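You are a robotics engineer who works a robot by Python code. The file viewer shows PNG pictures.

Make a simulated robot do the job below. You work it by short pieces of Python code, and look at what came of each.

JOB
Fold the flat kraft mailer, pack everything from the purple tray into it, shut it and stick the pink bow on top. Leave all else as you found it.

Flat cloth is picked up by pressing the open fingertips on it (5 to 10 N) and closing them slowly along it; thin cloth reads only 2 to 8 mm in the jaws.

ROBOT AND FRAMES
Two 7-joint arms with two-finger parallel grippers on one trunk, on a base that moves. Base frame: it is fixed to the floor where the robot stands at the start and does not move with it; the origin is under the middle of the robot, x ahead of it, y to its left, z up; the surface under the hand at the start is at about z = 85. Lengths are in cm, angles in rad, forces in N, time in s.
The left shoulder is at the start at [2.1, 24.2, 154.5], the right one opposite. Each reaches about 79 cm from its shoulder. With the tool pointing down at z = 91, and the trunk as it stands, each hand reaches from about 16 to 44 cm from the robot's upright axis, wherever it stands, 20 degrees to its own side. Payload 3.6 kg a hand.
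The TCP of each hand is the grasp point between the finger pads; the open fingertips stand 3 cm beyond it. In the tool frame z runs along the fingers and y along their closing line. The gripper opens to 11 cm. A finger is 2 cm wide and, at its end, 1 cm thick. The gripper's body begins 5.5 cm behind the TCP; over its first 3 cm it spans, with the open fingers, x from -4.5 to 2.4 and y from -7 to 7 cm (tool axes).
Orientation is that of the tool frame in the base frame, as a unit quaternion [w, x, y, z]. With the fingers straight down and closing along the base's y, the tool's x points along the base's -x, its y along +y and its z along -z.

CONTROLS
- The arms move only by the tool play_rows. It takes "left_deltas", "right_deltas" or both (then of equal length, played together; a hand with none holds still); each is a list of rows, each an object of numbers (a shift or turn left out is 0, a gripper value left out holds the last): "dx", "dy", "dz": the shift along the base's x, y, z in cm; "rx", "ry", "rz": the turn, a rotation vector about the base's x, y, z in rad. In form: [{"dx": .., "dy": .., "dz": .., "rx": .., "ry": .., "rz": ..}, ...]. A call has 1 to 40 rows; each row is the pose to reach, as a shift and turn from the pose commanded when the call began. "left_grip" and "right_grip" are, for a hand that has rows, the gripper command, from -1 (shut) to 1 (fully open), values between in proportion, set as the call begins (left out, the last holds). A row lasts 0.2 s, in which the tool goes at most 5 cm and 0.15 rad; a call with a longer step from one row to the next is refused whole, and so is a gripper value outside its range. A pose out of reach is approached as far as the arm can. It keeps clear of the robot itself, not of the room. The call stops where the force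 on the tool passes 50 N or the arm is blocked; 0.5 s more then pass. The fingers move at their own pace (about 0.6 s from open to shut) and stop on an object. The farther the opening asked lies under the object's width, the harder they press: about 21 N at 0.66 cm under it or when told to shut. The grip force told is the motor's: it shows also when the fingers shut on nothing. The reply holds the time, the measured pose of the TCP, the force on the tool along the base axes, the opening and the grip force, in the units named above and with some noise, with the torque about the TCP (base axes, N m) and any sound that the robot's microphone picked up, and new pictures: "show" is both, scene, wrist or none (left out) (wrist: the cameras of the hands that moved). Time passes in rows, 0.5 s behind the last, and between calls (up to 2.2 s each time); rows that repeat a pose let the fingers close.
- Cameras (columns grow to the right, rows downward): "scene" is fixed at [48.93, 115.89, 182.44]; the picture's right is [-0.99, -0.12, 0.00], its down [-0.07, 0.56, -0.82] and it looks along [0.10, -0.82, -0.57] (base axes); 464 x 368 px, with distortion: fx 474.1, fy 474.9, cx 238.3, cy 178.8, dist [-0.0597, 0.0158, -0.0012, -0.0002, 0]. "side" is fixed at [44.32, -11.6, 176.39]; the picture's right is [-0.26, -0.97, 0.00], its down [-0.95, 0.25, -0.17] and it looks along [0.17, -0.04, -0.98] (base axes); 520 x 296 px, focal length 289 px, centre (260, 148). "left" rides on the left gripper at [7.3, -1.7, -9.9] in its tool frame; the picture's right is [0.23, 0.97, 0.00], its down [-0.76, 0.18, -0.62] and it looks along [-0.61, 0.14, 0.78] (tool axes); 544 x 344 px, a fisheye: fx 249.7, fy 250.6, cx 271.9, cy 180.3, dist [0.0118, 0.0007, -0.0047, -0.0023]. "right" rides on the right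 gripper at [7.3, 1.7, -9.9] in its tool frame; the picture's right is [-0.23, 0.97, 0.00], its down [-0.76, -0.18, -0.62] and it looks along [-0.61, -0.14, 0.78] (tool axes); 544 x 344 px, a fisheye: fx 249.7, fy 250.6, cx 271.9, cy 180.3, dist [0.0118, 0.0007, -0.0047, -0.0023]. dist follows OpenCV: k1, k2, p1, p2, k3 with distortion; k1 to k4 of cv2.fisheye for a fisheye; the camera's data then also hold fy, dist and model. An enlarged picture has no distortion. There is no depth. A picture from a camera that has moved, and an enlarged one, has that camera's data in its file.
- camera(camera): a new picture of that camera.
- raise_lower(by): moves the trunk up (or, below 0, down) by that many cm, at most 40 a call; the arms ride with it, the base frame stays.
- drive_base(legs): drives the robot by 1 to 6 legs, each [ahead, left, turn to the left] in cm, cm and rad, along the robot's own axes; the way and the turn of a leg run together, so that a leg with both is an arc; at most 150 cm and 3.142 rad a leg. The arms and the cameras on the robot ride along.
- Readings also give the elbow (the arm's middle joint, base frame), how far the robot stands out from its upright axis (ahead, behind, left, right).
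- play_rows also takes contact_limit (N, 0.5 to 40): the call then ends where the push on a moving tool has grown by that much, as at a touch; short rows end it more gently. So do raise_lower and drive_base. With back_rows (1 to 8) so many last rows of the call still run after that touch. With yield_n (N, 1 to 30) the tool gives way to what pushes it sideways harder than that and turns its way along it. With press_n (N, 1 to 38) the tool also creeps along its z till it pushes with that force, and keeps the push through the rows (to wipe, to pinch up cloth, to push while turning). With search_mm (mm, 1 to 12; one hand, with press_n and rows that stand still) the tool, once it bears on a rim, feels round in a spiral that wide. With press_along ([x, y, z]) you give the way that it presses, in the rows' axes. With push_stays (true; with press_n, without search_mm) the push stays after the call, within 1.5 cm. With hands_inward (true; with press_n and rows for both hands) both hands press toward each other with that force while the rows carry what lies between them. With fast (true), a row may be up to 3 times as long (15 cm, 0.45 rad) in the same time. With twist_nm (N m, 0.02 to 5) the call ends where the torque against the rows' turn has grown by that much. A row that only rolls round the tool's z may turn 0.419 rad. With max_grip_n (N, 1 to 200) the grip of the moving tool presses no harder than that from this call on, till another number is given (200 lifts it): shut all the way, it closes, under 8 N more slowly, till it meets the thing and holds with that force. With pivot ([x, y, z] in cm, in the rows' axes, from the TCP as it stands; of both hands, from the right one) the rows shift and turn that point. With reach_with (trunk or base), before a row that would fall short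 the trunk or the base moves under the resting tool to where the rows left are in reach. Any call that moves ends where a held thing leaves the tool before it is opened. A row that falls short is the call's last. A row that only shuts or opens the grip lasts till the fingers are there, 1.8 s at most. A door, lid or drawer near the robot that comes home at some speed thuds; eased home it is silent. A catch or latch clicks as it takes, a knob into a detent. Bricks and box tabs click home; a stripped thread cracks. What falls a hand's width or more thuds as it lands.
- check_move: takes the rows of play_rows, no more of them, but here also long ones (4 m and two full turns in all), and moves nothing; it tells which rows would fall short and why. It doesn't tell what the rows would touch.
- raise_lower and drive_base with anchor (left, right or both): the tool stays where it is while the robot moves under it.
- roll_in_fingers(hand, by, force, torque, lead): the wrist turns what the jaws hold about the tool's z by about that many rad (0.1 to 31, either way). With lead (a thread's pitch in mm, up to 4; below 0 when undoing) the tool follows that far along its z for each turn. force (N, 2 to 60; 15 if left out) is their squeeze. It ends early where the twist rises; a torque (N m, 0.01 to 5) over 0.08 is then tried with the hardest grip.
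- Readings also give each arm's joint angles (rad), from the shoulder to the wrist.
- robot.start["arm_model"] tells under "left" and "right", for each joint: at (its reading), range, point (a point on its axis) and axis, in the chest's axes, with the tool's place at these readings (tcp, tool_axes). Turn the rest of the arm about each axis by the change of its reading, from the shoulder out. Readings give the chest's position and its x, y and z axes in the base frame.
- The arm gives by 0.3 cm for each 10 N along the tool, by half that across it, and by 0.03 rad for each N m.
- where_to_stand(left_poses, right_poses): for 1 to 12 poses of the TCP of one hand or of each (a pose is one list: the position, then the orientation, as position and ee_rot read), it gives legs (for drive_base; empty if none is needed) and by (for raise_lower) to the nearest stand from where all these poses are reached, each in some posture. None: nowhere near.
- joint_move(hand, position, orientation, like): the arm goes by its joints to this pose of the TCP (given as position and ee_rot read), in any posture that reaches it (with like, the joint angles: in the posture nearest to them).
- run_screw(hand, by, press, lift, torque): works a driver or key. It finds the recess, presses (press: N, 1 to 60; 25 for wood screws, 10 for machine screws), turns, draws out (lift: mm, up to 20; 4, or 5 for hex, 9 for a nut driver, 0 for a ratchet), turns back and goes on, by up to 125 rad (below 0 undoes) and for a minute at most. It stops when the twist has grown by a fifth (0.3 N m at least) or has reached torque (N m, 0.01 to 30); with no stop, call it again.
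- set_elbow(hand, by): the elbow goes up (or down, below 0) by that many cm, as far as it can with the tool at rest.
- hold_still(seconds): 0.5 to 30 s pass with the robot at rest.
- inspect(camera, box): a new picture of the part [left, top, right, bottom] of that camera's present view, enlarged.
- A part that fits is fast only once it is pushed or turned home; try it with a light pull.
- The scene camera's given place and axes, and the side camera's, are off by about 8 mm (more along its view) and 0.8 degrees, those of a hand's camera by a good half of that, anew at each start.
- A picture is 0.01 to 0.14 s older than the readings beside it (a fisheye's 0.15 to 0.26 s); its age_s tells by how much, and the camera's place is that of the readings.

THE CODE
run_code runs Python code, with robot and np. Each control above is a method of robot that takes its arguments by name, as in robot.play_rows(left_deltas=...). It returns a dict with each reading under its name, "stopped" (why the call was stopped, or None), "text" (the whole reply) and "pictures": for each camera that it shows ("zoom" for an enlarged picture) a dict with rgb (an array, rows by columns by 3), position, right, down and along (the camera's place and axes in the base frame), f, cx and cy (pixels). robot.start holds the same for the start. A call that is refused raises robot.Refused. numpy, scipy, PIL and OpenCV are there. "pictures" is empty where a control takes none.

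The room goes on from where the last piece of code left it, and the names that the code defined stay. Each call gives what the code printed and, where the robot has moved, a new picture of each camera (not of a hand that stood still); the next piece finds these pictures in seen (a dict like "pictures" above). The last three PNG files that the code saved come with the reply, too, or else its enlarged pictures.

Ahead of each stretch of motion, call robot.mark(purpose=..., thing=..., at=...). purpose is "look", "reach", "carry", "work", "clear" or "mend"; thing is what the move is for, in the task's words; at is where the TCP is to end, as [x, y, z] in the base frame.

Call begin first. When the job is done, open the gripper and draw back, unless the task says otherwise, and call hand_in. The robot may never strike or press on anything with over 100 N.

Request:
begin()

```text
The code runs in /workdir/runs/start0.
time_s: 0.0
left_position: [34.53, 5.46, 107.03]
left_ee_rot: [0.0, -0.001, 1.0, 0.0]
left_contact_force: [-0.9, -0.7, 0.0]
left_torque: [0.02, 0.01, 0.01]
left_grip_width: 11.01
left_finger_force: 0.0
left_joint angles: [0.175, -0.059, -0.553, 1.559, 0.791, -2.157, 1.311]
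left_elbow: [9.67, 20.95, 124.47]
right_position: [38.01, -31.06, 108.84]
right_ee_rot: [0.0, 0.0, 1.0, 0.001]
right_contact_force: [0.1, 0.5, -0.9]
right_torque: [0.0, 0.0, 0.01]
right_grip_width: 11.02
right_finger_force: 0.2
right_joint angles: [0.201, -0.112, 0.339, 1.635, 2.169, 2.234, 1.991]
right_elbow: [11.02, -21.76, 124.48]
trunk travel left (down, up): [-65.8, 10.5]
robot x, y, heading: [0.05, -0.02, -0.002]
stands out: [43.8, 28.0, 30.1, 38.1]
chest position: [0.06, 0.01, 154.41]
chest axes: [[1.0, 0.0, -0.0029], [0.0, 1.0, 0.0001], [0.0029, -0.0001, 1.0]]
at 0 s; pictures: scene, right, left, side
```

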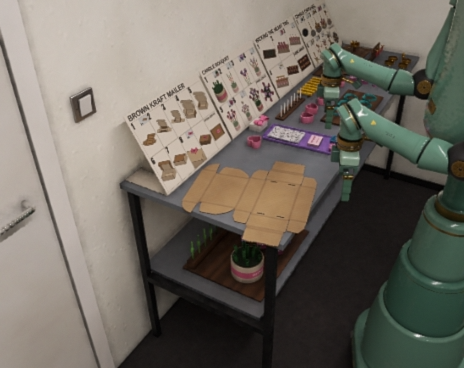

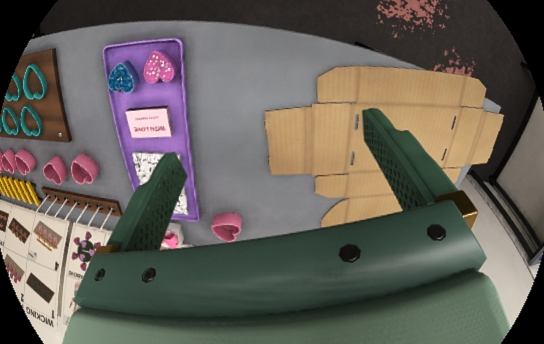

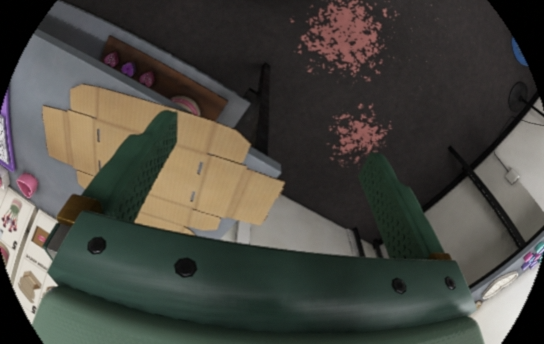

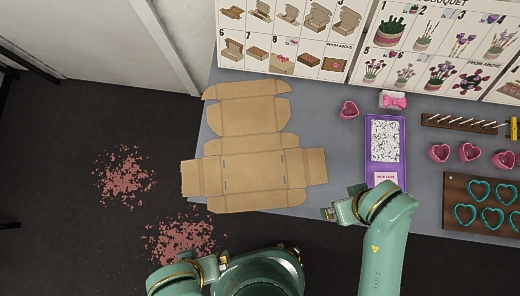

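```python
import json
from PIL import Image
print(robot.start.keys())
print(robot.start["arm_model"])
def save(p,name,s=1):
    im=Image.fromarray(np.asarray(p['rgb']).astype(np.uint8))
    if s!=1: im=im.resize((int(im.width*s),int(im.height*s)),Image.LANCZOS)
    im.save(name)
a=robot.inspect(camera="scene",box=[115,75,245,205])
print({k:v for k,v in a['pictures']['zoom'].items() if k!='rgb'}, a['pictures']['zoom']['rgb'].shape)
save(a['pictures']['zoom'],'z1.png')
b=robot.inspect(camera="side",box=[210,0,360,90])
save(b['pictures']['zoom'],'z2.png')
c=robot.inspect(camera="side",box=[170,70,340,220])
save(c['pictures']['zoom'],'z3.png')
print({k:v for k,v in c['pictures']['zoom'].items() if k!='rgb'}, c['pictures']['zoom']['rgb'].shape)
```

```text
dict_keys(['stopped', 'text', 'time_s', 'left_position', 'left_ee_rot', 'left_contact_force', 'left_torque', 'left_grip_width', 'left_finger_force', 'left_joint angles', 'left_elbow', 'right_position', 'right_ee_rot', 'right_contact_force', 'right_torque', 'right_grip_width', 'right_finger_force', 'right_joint angles', 'right_elbow', 'trunk travel left (down, up)', 'robot x, y, heading', 'stands out', 'chest position', 'chest axes', 'pictures', 'arm_model'])
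{'left': {'at': [0.17436, -0.05952, -0.55309, 1.55858, 0.79063, -2.15653, 1.31161], 'range': [[-1.15192, 2.96706], [-0.40143, 2.56563], [-2.56563, 2.56563], [0.03491, 2.51327], [-2.86234, 2.86234], [-2.86234, 2.86234], [-3.00197, 3.00197]], 'point': [[1.96, 17.38, 0.02], [1.96, 24.18, 0.02], [3.58, 23.63, -9.18], [9.8, 20.8, -30.13], [17.96, 15.8, -31.46], [34.31, 5.52, -28.2], [34.32, 5.52, -33.7]], 'axis': [[0.0, -1.0, 0.0001], [0.9848, 0.0, 0.1738], [-0.1735, 0.0595, 0.983], [-0.5261, -0.8494, -0.0414], [-0.8346, 0.5251, -0.1667], [-0.8384, -0.222, 0.4978], [-0.0028, 0.0, 1.0]], 'slides': [False, False, False, False, False, False, False], 'tcp': [34.36, 5.52, -47.2], 'tool_axes': [[-1.0, 0.0, -0.0028], [0.0, 1.0, 0.0], [0.0028, 0.0, -1.0]]}, 'right': {'at': [0.20054, -0.1124, 0.33877, 1.6352, 2.16997, 2.23437, 1.99142], 'range': [[-1.15192, 2.96706], [-0.40143, 2.56563], [-2.56563, 2.56563], [0.03491, 2.51327], [-2.86234, 2.86234], [-2.86234, 2.86234], [-3.00197, 3.00197]], 'point': [[1.96, -17.36, 0.03], [1.96, -24.16, 0.03], [3.81, -23.11, -9.09], [10.86, -21.63, -29.91], [20.06, -24.47, -30.74], [38.02, -31.06, -26.55], [38.03, -31.06, -32.05]], 'axis': [[0.0, -1.0, 0.0001], [-0.9799, 0.0, -0.1996], [0.1983, 0.1121, -0.9737], [-0.3046, -0.9372, -0.1699], [0.9169, -0.3368, 0.214], [0.7917, 0.354, -0.4979], [0.0027, 0.0005, -1.0]], 'slides': [False, False, False, False, False, False, False], 'tcp': [38.07, -31.05, -45.55], 'tool_axes': [[-1.0, -0.0002, -0.0027], [-0.0002, 1.0, 0.0005], [0.0027, 0.0005, -1.0]]}}
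{'position': array([ 48.93, 115.89, 182.44]), 'right': array([-0.9933, -0.1158,  0.    ]), 'down': array([-0.0654,  0.5615, -0.8249]), 'along': array([ 0.0955, -0.8193, -0.5653]), 'f': 1358.0, 'cx': 399.9, 'cy': 298.4, 'age_s': 0.036} (374, 464, 3)
{'position': array([ 44.32, -11.6 , 176.39]), 'right': array([-0.2558, -0.9667,  0.    ]), 'down': array([-0.952 ,  0.2519, -0.1741]), 'along': array([ 0.1683, -0.0445, -0.9847]), 'f': 570.8, 'cx': 269.9, 'cy': 153.9, 'age_s': 0.047} (296, 520, 3)
at 0 s; pictures: z1.png, z2.png, z3.png
```

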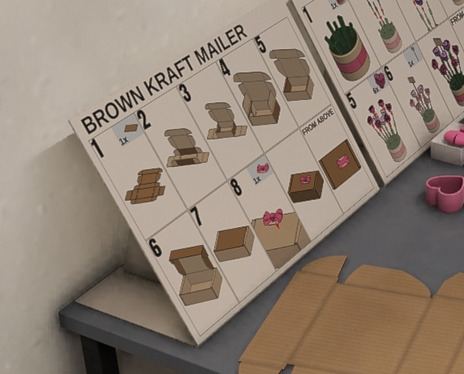

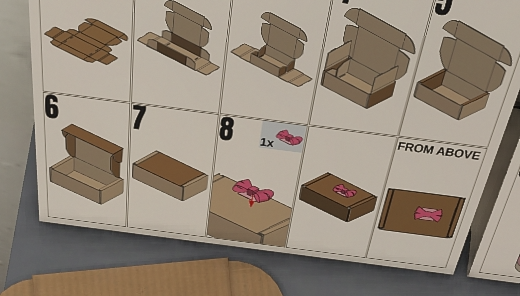

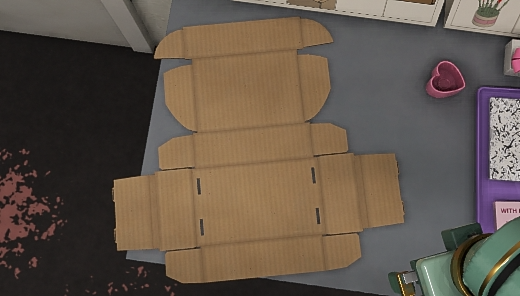

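```python
ims=[]
for bx in ([215,0,290,42],[275,0,350,42],[215,25,290,75],[275,30,350,80]):
    b=robot.inspect(camera="side",box=bx)
    ims.append(b['pictures']['zoom']['rgb'])
M=np.vstack([np.hstack(ims[:2]),np.hstack(ims[2:])])
Image.fromarray(M).resize((1560,888),Image.LANCZOS).save('z1.png')
ims=[]
for bx in ([135,100,195,150],[170,80,230,130],[150,130,210,180],[180,110,240,160]):
    b=robot.inspect(camera="scene",box=bx)
    ims.append(b['pictures']['zoom']['rgb'])
M=np.vstack([np.hstack(ims[:2]),np.hstack(ims[2:])])
Image.fromarray(M).resize((int(M.shape[1]*1.5),int(M.shape[0]*1.5)),Image.LANCZOS).save('z2.png')
```

```text
at 0 s; pictures: z1.png, z2.png
```

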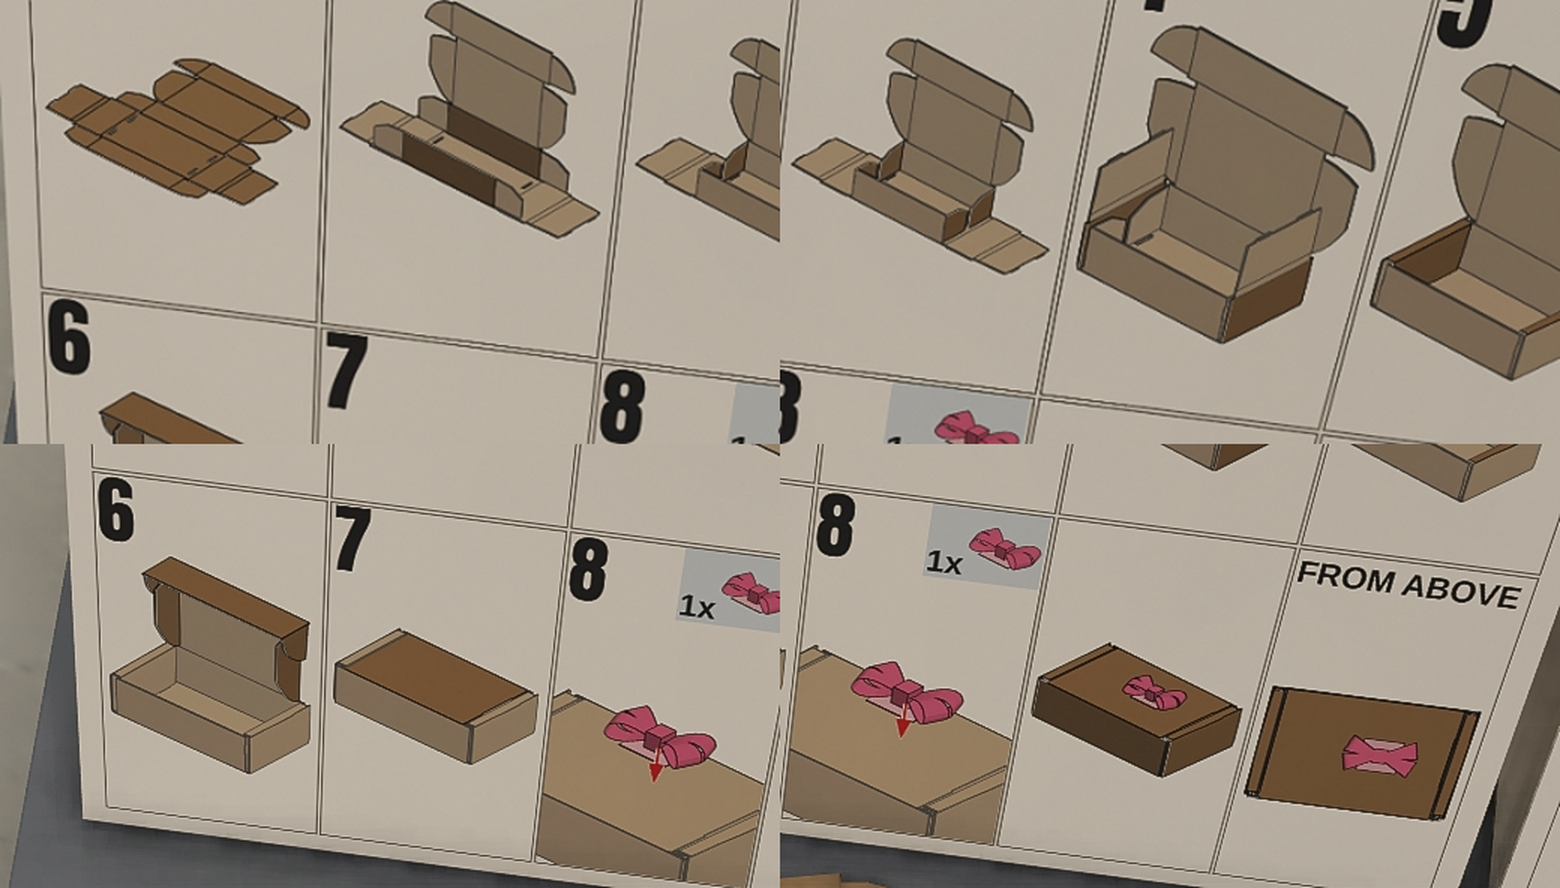

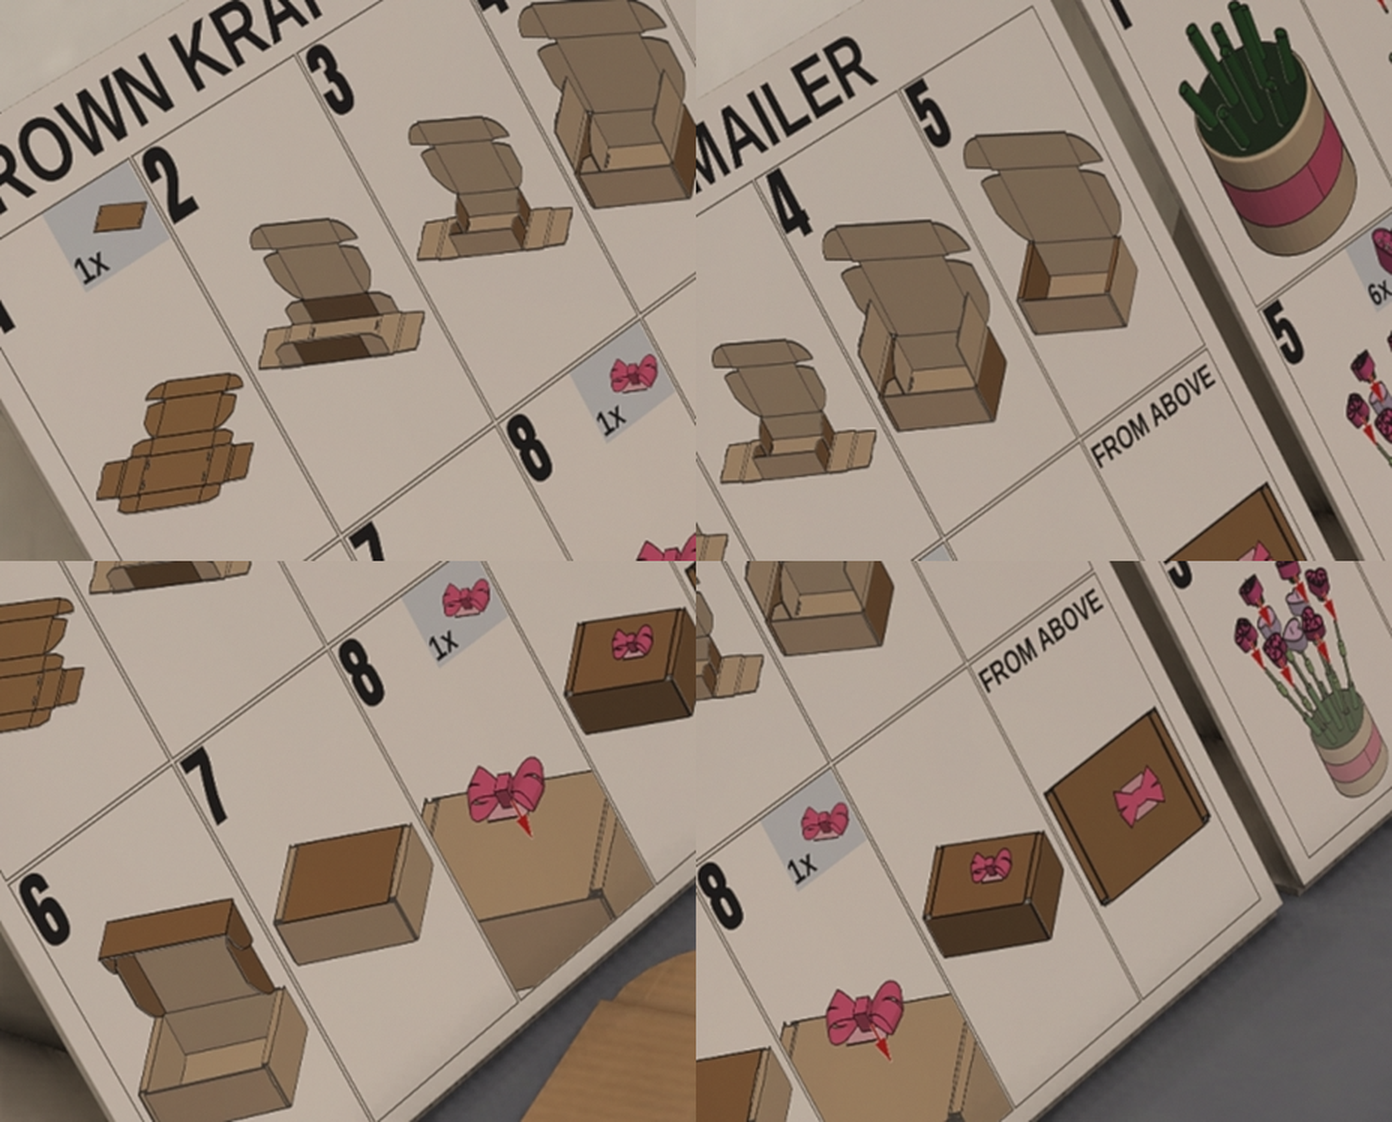

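```python
import cv2
Z={}
def zoom(cam,box,name,s=2):
    p=robot.inspect(camera=cam,box=box)['pictures']['zoom']; Z[name]=p
    save(p,name+'.png',s); return p
zoom('side',[330,80,450,200],'a',2.5)
zoom('scene',[240,105,345,165],'b',2.5)
zoom('right',[80,30,260,260],'c',2.5)
```

```text
at 0 s; pictures: a.png, b.png, c.png
```

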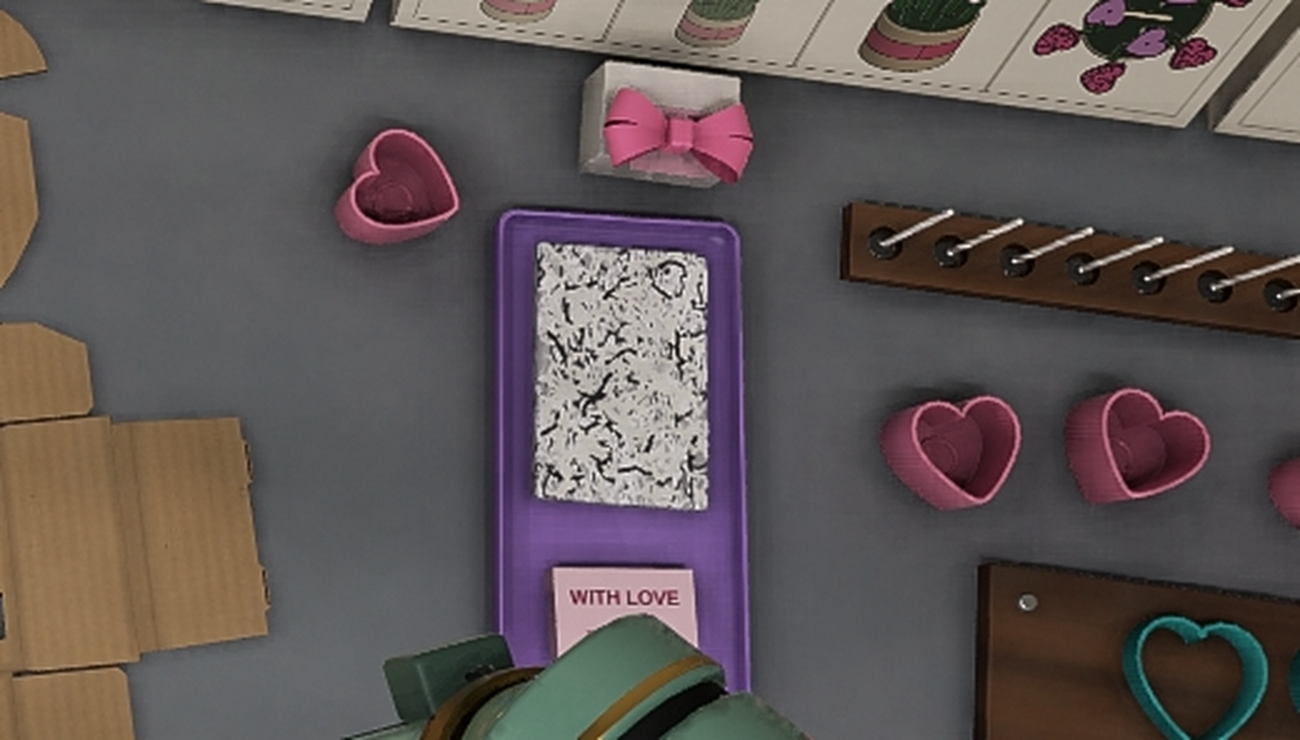

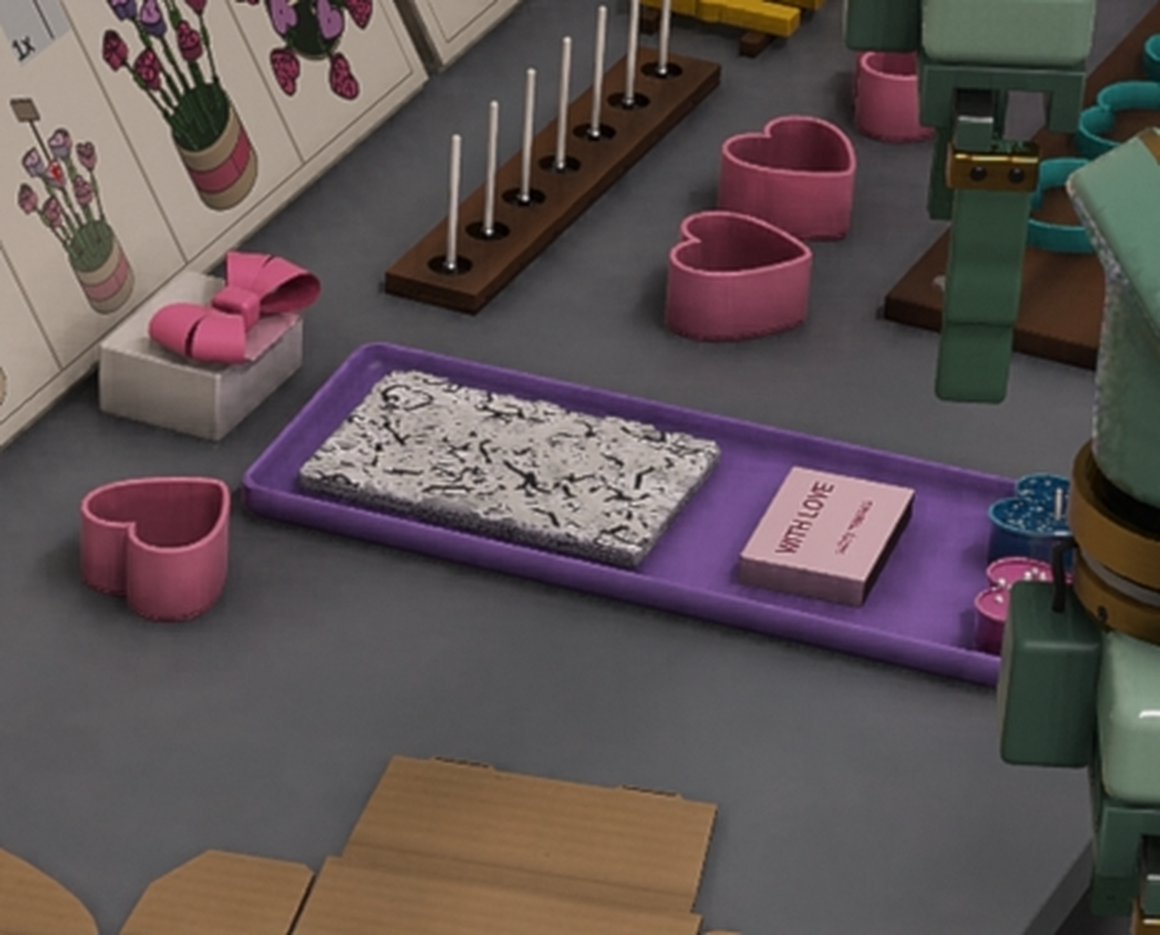

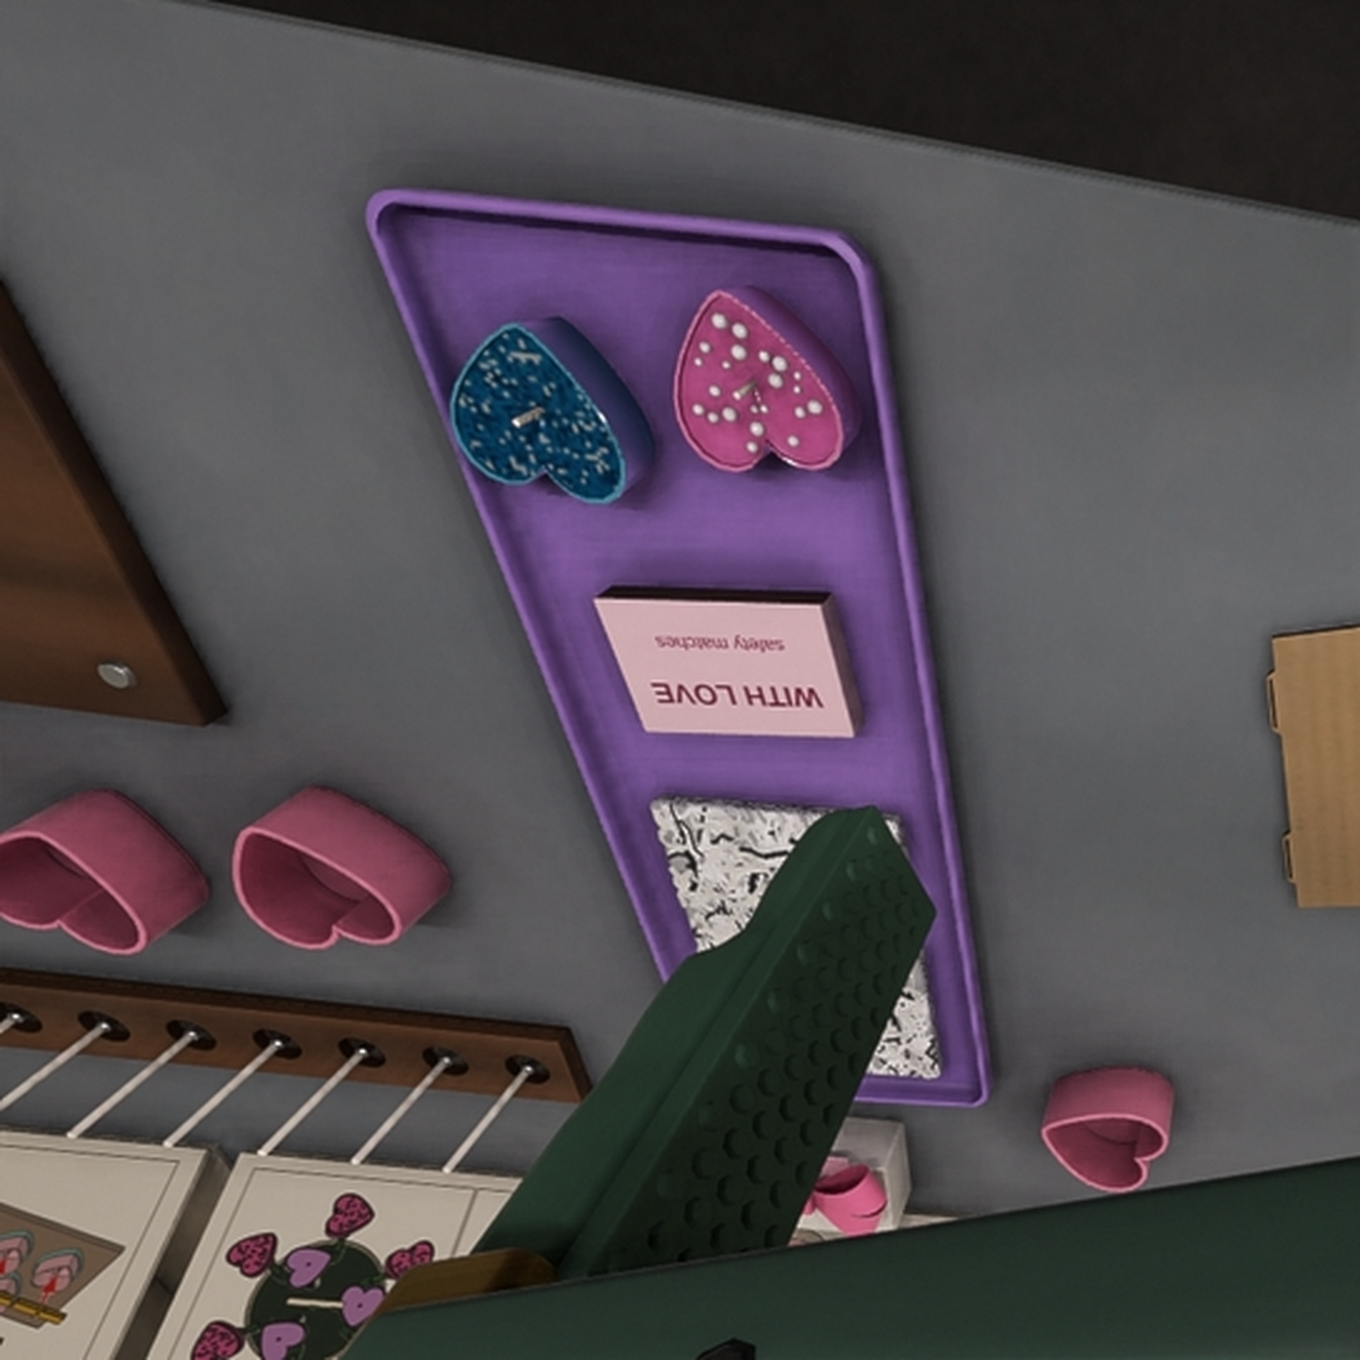

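```python
from scipy.spatial.transform import Rotation as Rot
def camR(p):
    R=np.array([p['right'],p['down'],p['along']],float)
    u,s,vt=np.linalg.svd(R); return u@vt
def proj(p,P):
    P=np.asarray(P,float); sh=P.shape[:-1]; P=P.reshape(-1,3)
    c=(P-np.asarray(p['position']))@camR(p).T
    x=c[:,0]/c[:,2]; y=c[:,1]/c[:,2]
    d=p.get('dist'); fy=p.get('fy',p['f'])
    if d is not None:
        if len(d)==4:
            r=np.hypot(c[:,0],c[:,1]); th=np.arctan2(r,c[:,2])
            td=th*(1+d[0]*th**2+d[1]*th**4+d[2]*th**6+d[3]*th**8)
            x=c[:,0]/np.maximum(r,1e-9)*td; y=c[:,1]/np.maximum(r,1e-9)*td
        else:
            r2=x*x+y*y; k=1+d[0]*r2+d[1]*r2*r2+d[4]*r2**3
            x,y=x*k+2*d[2]*x*y+d[3]*(r2+2*x*x), y*k+d[2]*(r2+2*y*y)+2*d[3]*x*y
    return np.stack([p['f']*x+p['cx'],fy*y+p['cy']],-1).reshape(sh+(2,))
def ray(p,u,v):
    d=p.get('dist'); fy=p.get('fy',p['f'])
    K=np.array([[p['f'],0,p['cx']],[0,fy,p['cy']],[0,0,1]])
    if d is None: x,y=(u-p['cx'])/p['f'],(v-p['cy'])/fy
    elif len(d)==4: x,y=cv2.fisheye.undistortPoints(np.array([[[u,v]]],float),K,np.array(d,float))[0,0]
    else: x,y=cv2.undistortPoints(np.array([[[u,v]]],float),K,np.array(d,float))[0,0]
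    r=camR(p).T@np.array([x,y,1]); return r/np.linalg.norm(r)
def onz(p,u,v,z):
    r=ray(p,u,v); o=np.asarray(p['position'],float); return o+r*(z-o[2])/r[2]
def tri(obs):
    A=np.zeros((3,3)); b=np.zeros(3)
    for p,u,v in obs:
        r=ray(p,u,v); M=np.eye(3)-np.outer(r,r); A+=M; b+=M@np.asarray(p['position'],float)
    X=np.linalg.solve(A,b)
    return X,[float(np.linalg.norm(np.cross(X-p['position'],ray(p,u,v)))) for p,u,v in obs]
def ortho(p,z,xr,yr,ppc=20,grid=True):
    xs=np.arange(xr[1],xr[0],-1/ppc); ys=np.arange(yr[1],yr[0],-1/ppc)
    X,Y=np.meshgrid(xs,ys,indexing='ij'); P=np.stack([X,Y,np.full_like(X,z)],-1)
    uv=proj(p,P).astype(np.float32)
    im=cv2.remap(np.ascontiguousarray(p['rgb']),uv[...,0],uv[...,1],cv2.INTER_CUBIC)
    if grid:
        ov=im.copy()
        for x in range(int(np.ceil(xr[0]/5))*5,int(xr[1])+1,5):
            r=int(round((xr[1]-x)*ppc)); cv2.line(ov,(0,r),(im.shape[1],r),(0,255,255),1); cv2.putText(im,str(x),(2,r-2),0,0.5,(255,255,0),1);cv2.putText(ov,str(x),(2,r-2),0,0.5,(255,255,0),1)
        for y in range(int(np.ceil(yr[0]/5))*5,int(yr[1])+1,5):
            c=int(round((yr[1]-y)*ppc)); cv2.line(ov,(c,0),(c,im.shape[0]),(0,255,255),1); cv2.putText(im,str(y),(c+2,14),0,0.5,(255,255,0),1);cv2.putText(ov,str(y),(c+2,14),0,0.5,(255,255,0),1)
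        im=cv2.addWeighted(im,0.7,ov,0.3,0)
    return im
print({k:v for k,v in robot.start['pictures']['right'].items() if k!='rgb'})
ps=robot.inspect(camera='side',box=[175,75,335,220])['pictures']['zoom']
pc=robot.inspect(camera='scene',box=[175,150,325,255])['pictures']['zoom']
pr=robot.inspect(camera='right',box=[255,55,510,235])['pictures']['zoom']
for n,p in (('o1',ps),('o2',pc),('o3',pr)):
    Image.fromarray(ortho(p,85.3,(35,88),(-38,18),20)).save(n+'.png')
```

```text
{'position': array([ 30.78, -29.39, 118.64]), 'right': array([ 2.289e-01,  9.735e-01, -1.000e-04]), 'down': array([ 0.7618, -0.1791,  0.6224]), 'along': array([ 0.606 , -0.1426, -0.7826]), 'f': 249.7, 'cx': 271.9, 'cy': 180.3, 'fy': 250.6, 'dist': array([ 0.0118,  0.0007, -0.0047, -0.0023]), 'model': 'fisheye', 'age_s': 0.19}
at 0 s; pictures: o1.png, o2.png, o3.png
```

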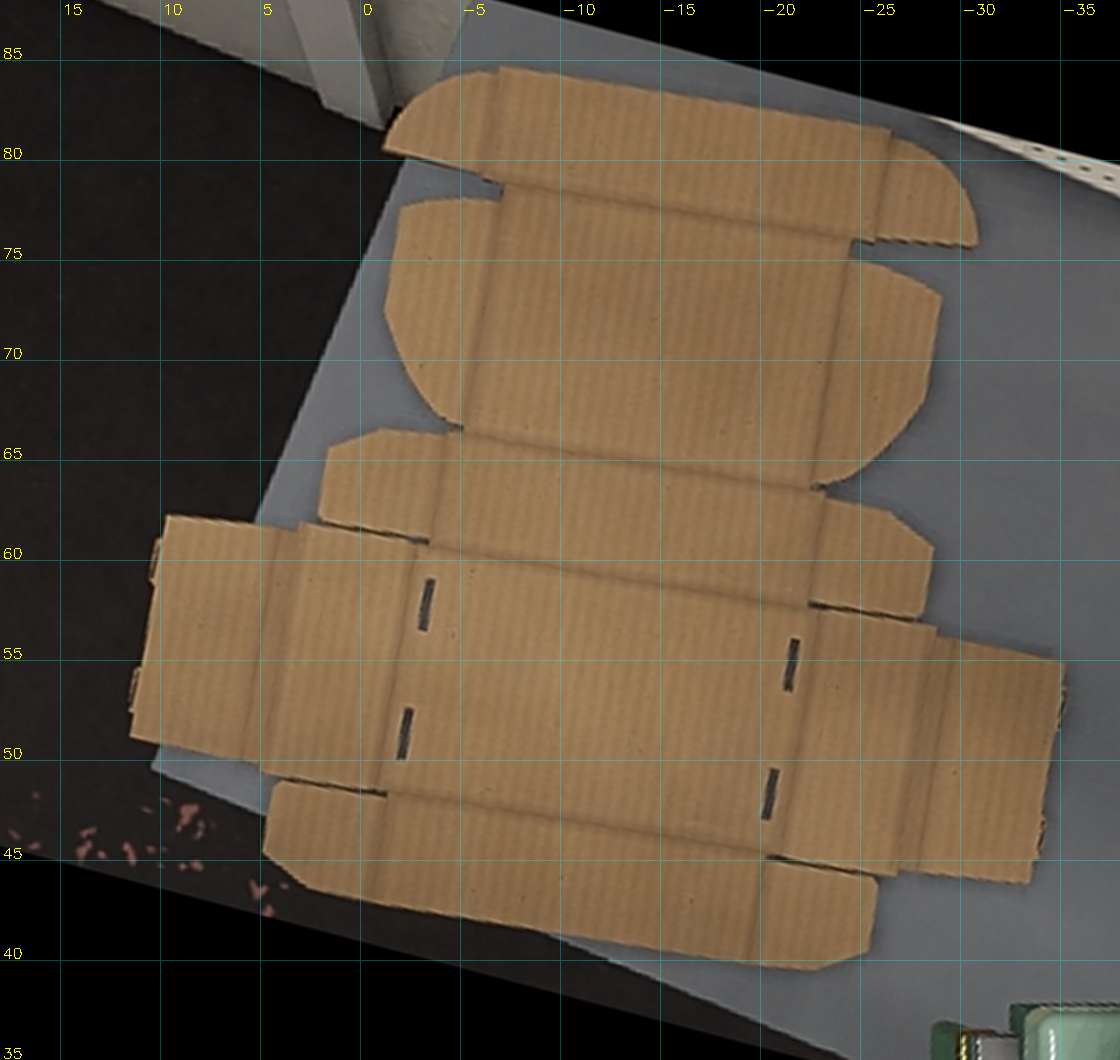

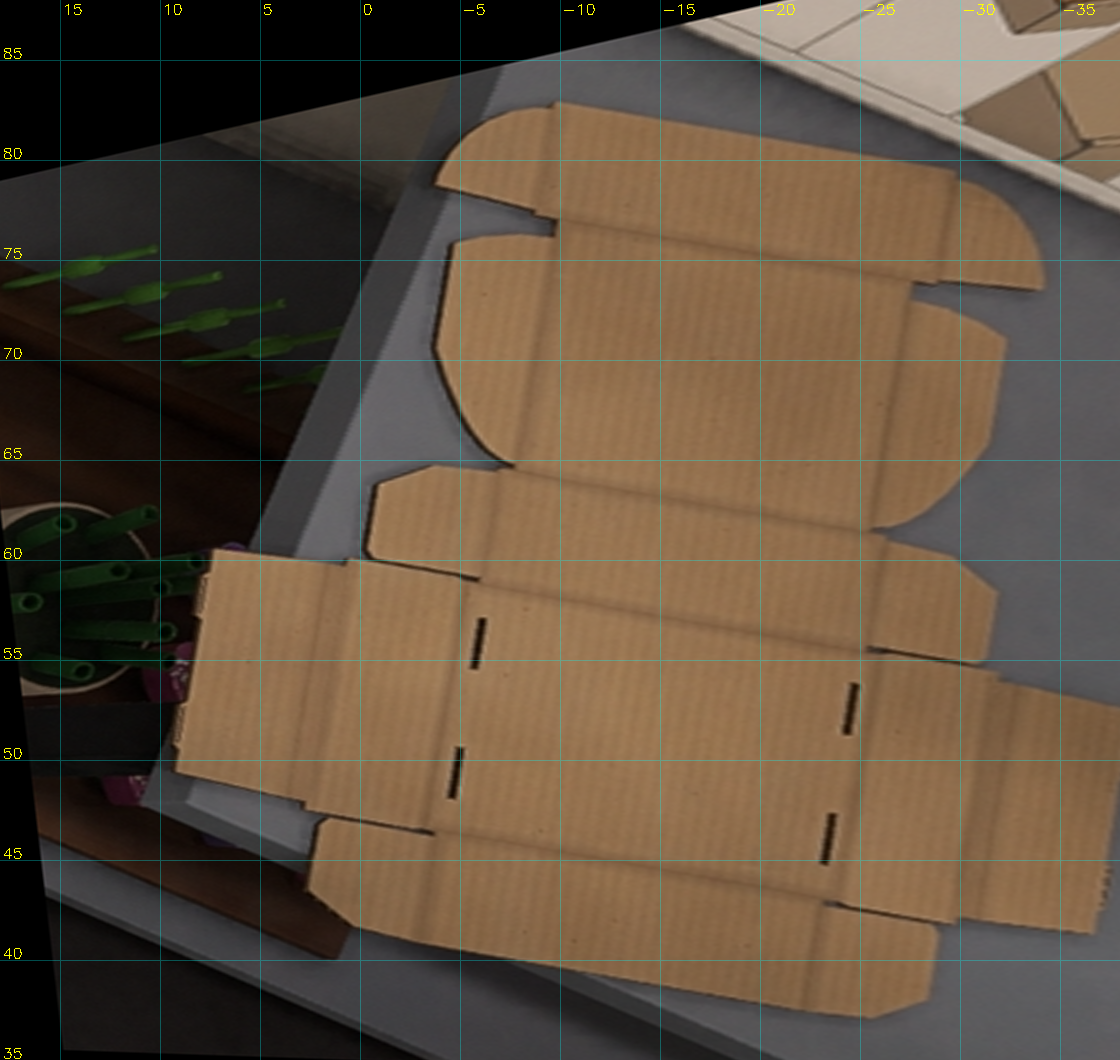

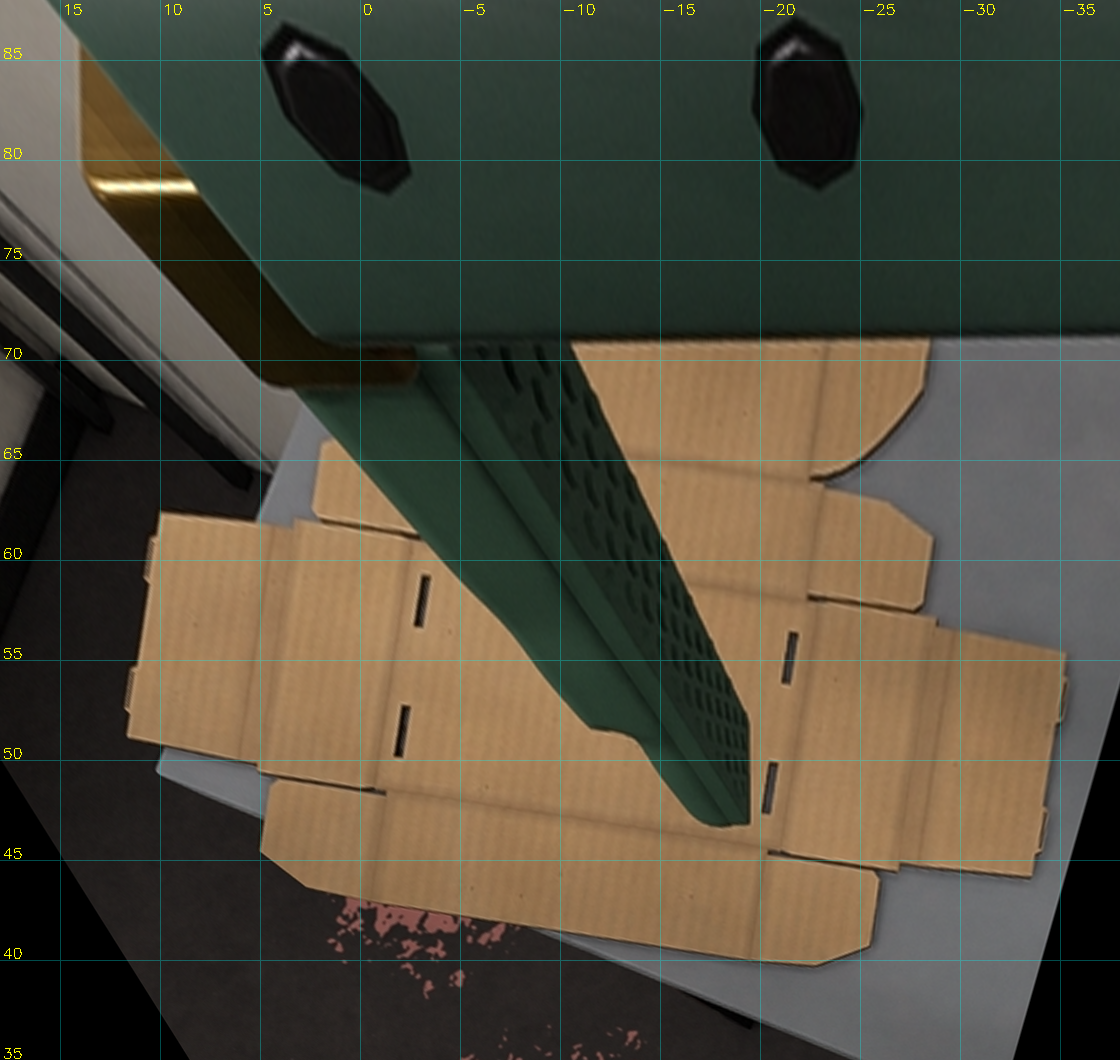

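```python
def Rz(a): return np.array([[np.cos(a),-np.sin(a),0],[np.sin(a),np.cos(a),0],[0,0,1]])
BOX={'o':np.array([53.05,-11.9,85.0]),'yaw':np.radians(-9.36)}
def b2w(P,B=None):
    B=B or BOX; return np.asarray(P,float)@Rz(B['yaw']).T+B['o']
def w2b(P,B=None):
    B=B or BOX; return (np.asarray(P,float)-B['o'])@Rz(B['yaw'])
def orthob(pl,z,xr,yr,ppc=20,grid=1,B=None):
    xs=np.arange(xr[1],xr[0],-1/ppc); ys=np.arange(yr[1],yr[0],-1/ppc)
    X,Y=np.meshgrid(xs,ys,indexing='ij'); P=b2w(np.stack([X,Y,np.full_like(X,z)],-1),B)
    if isinstance(pl,dict): pl=[pl]
    im=np.zeros(X.shape+(3,),np.uint8)
    for p in pl:
        uv=proj(p,P).astype(np.float32); h,w=p['rgb'].shape[:2]
        m=(uv[...,0]>=1)&(uv[...,0]<w-2)&(uv[...,1]>=1)&(uv[...,1]<h-2)
        t=cv2.remap(np.ascontiguousarray(p['rgb']),uv[...,0],uv[...,1],cv2.INTER_CUBIC)
        im[m]=t[m]
    if grid:
        ov=im.copy()
        for x in range(int(np.ceil(xr[0]/grid))*grid,int(xr[1])+1,grid):
            r=int(round((xr[1]-x)*ppc)); cv2.line(ov,(0,r),(im.shape[1],r),(0,255,255) if x%5 else (255,0,0),1)
        for y in range(int(np.ceil(yr[0]/grid))*grid,int(yr[1])+1,grid):
            c=int(round((yr[1]-y)*ppc)); cv2.line(ov,(c,0),(c,im.shape[0]),(0,255,255) if y%5 else (255,0,0),1)
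        im=cv2.addWeighted(im,0.85,ov,0.15,0)
        for x in range(int(np.ceil(xr[0]/5))*5,int(xr[1])+1,5): cv2.putText(im,str(x),(2,int(round((xr[1]-x)*ppc))-2),0,0.5,(255,255,0),1)
        for y in range(int(np.ceil(yr[0]/5))*5,int(yr[1])+1,5): cv2.putText(im,str(y),(int(round((yr[1]-y)*ppc))+2,14),0,0.5,(255,255,0),1)
    return im
def tiles(cam,box,nx,ny,ov=3):
    out=[]; xs=np.linspace(box[0],box[2],nx+1); ys=np.linspace(box[1],box[3],ny+1)
    for i in range(nx):
        for j in range(ny):
            out.append(robot.inspect(camera=cam,box=[int(xs[i]-ov),int(ys[j]-ov),int(xs[i+1]+ov),int(ys[j+1]+ov)])['pictures']['zoom'])
    return out
T_side0=tiles('side',[175,75,335,220],2,3)
Image.fromarray(orthob(T_side0,0.3,(-14,33),(-25,25),30)).save('o1.png')
T_scene0=tiles('scene',[175,150,325,255],2,2)
M=np.vstack([np.hstack([T_scene0[0]['rgb'],T_scene0[2]['rgb']]),np.hstack([T_scene0[1]['rgb'],T_scene0[3]['rgb']])])
Image.fromarray(M).resize((M.shape[1]*3//2,M.shape[0]*3//2),Image.LANCZOS).save('o2.png')
zoom('right',[255,90,345,185],'c',2.5)
```

```text
at 0 s; pictures: o1.png, o2.png, c.png
```

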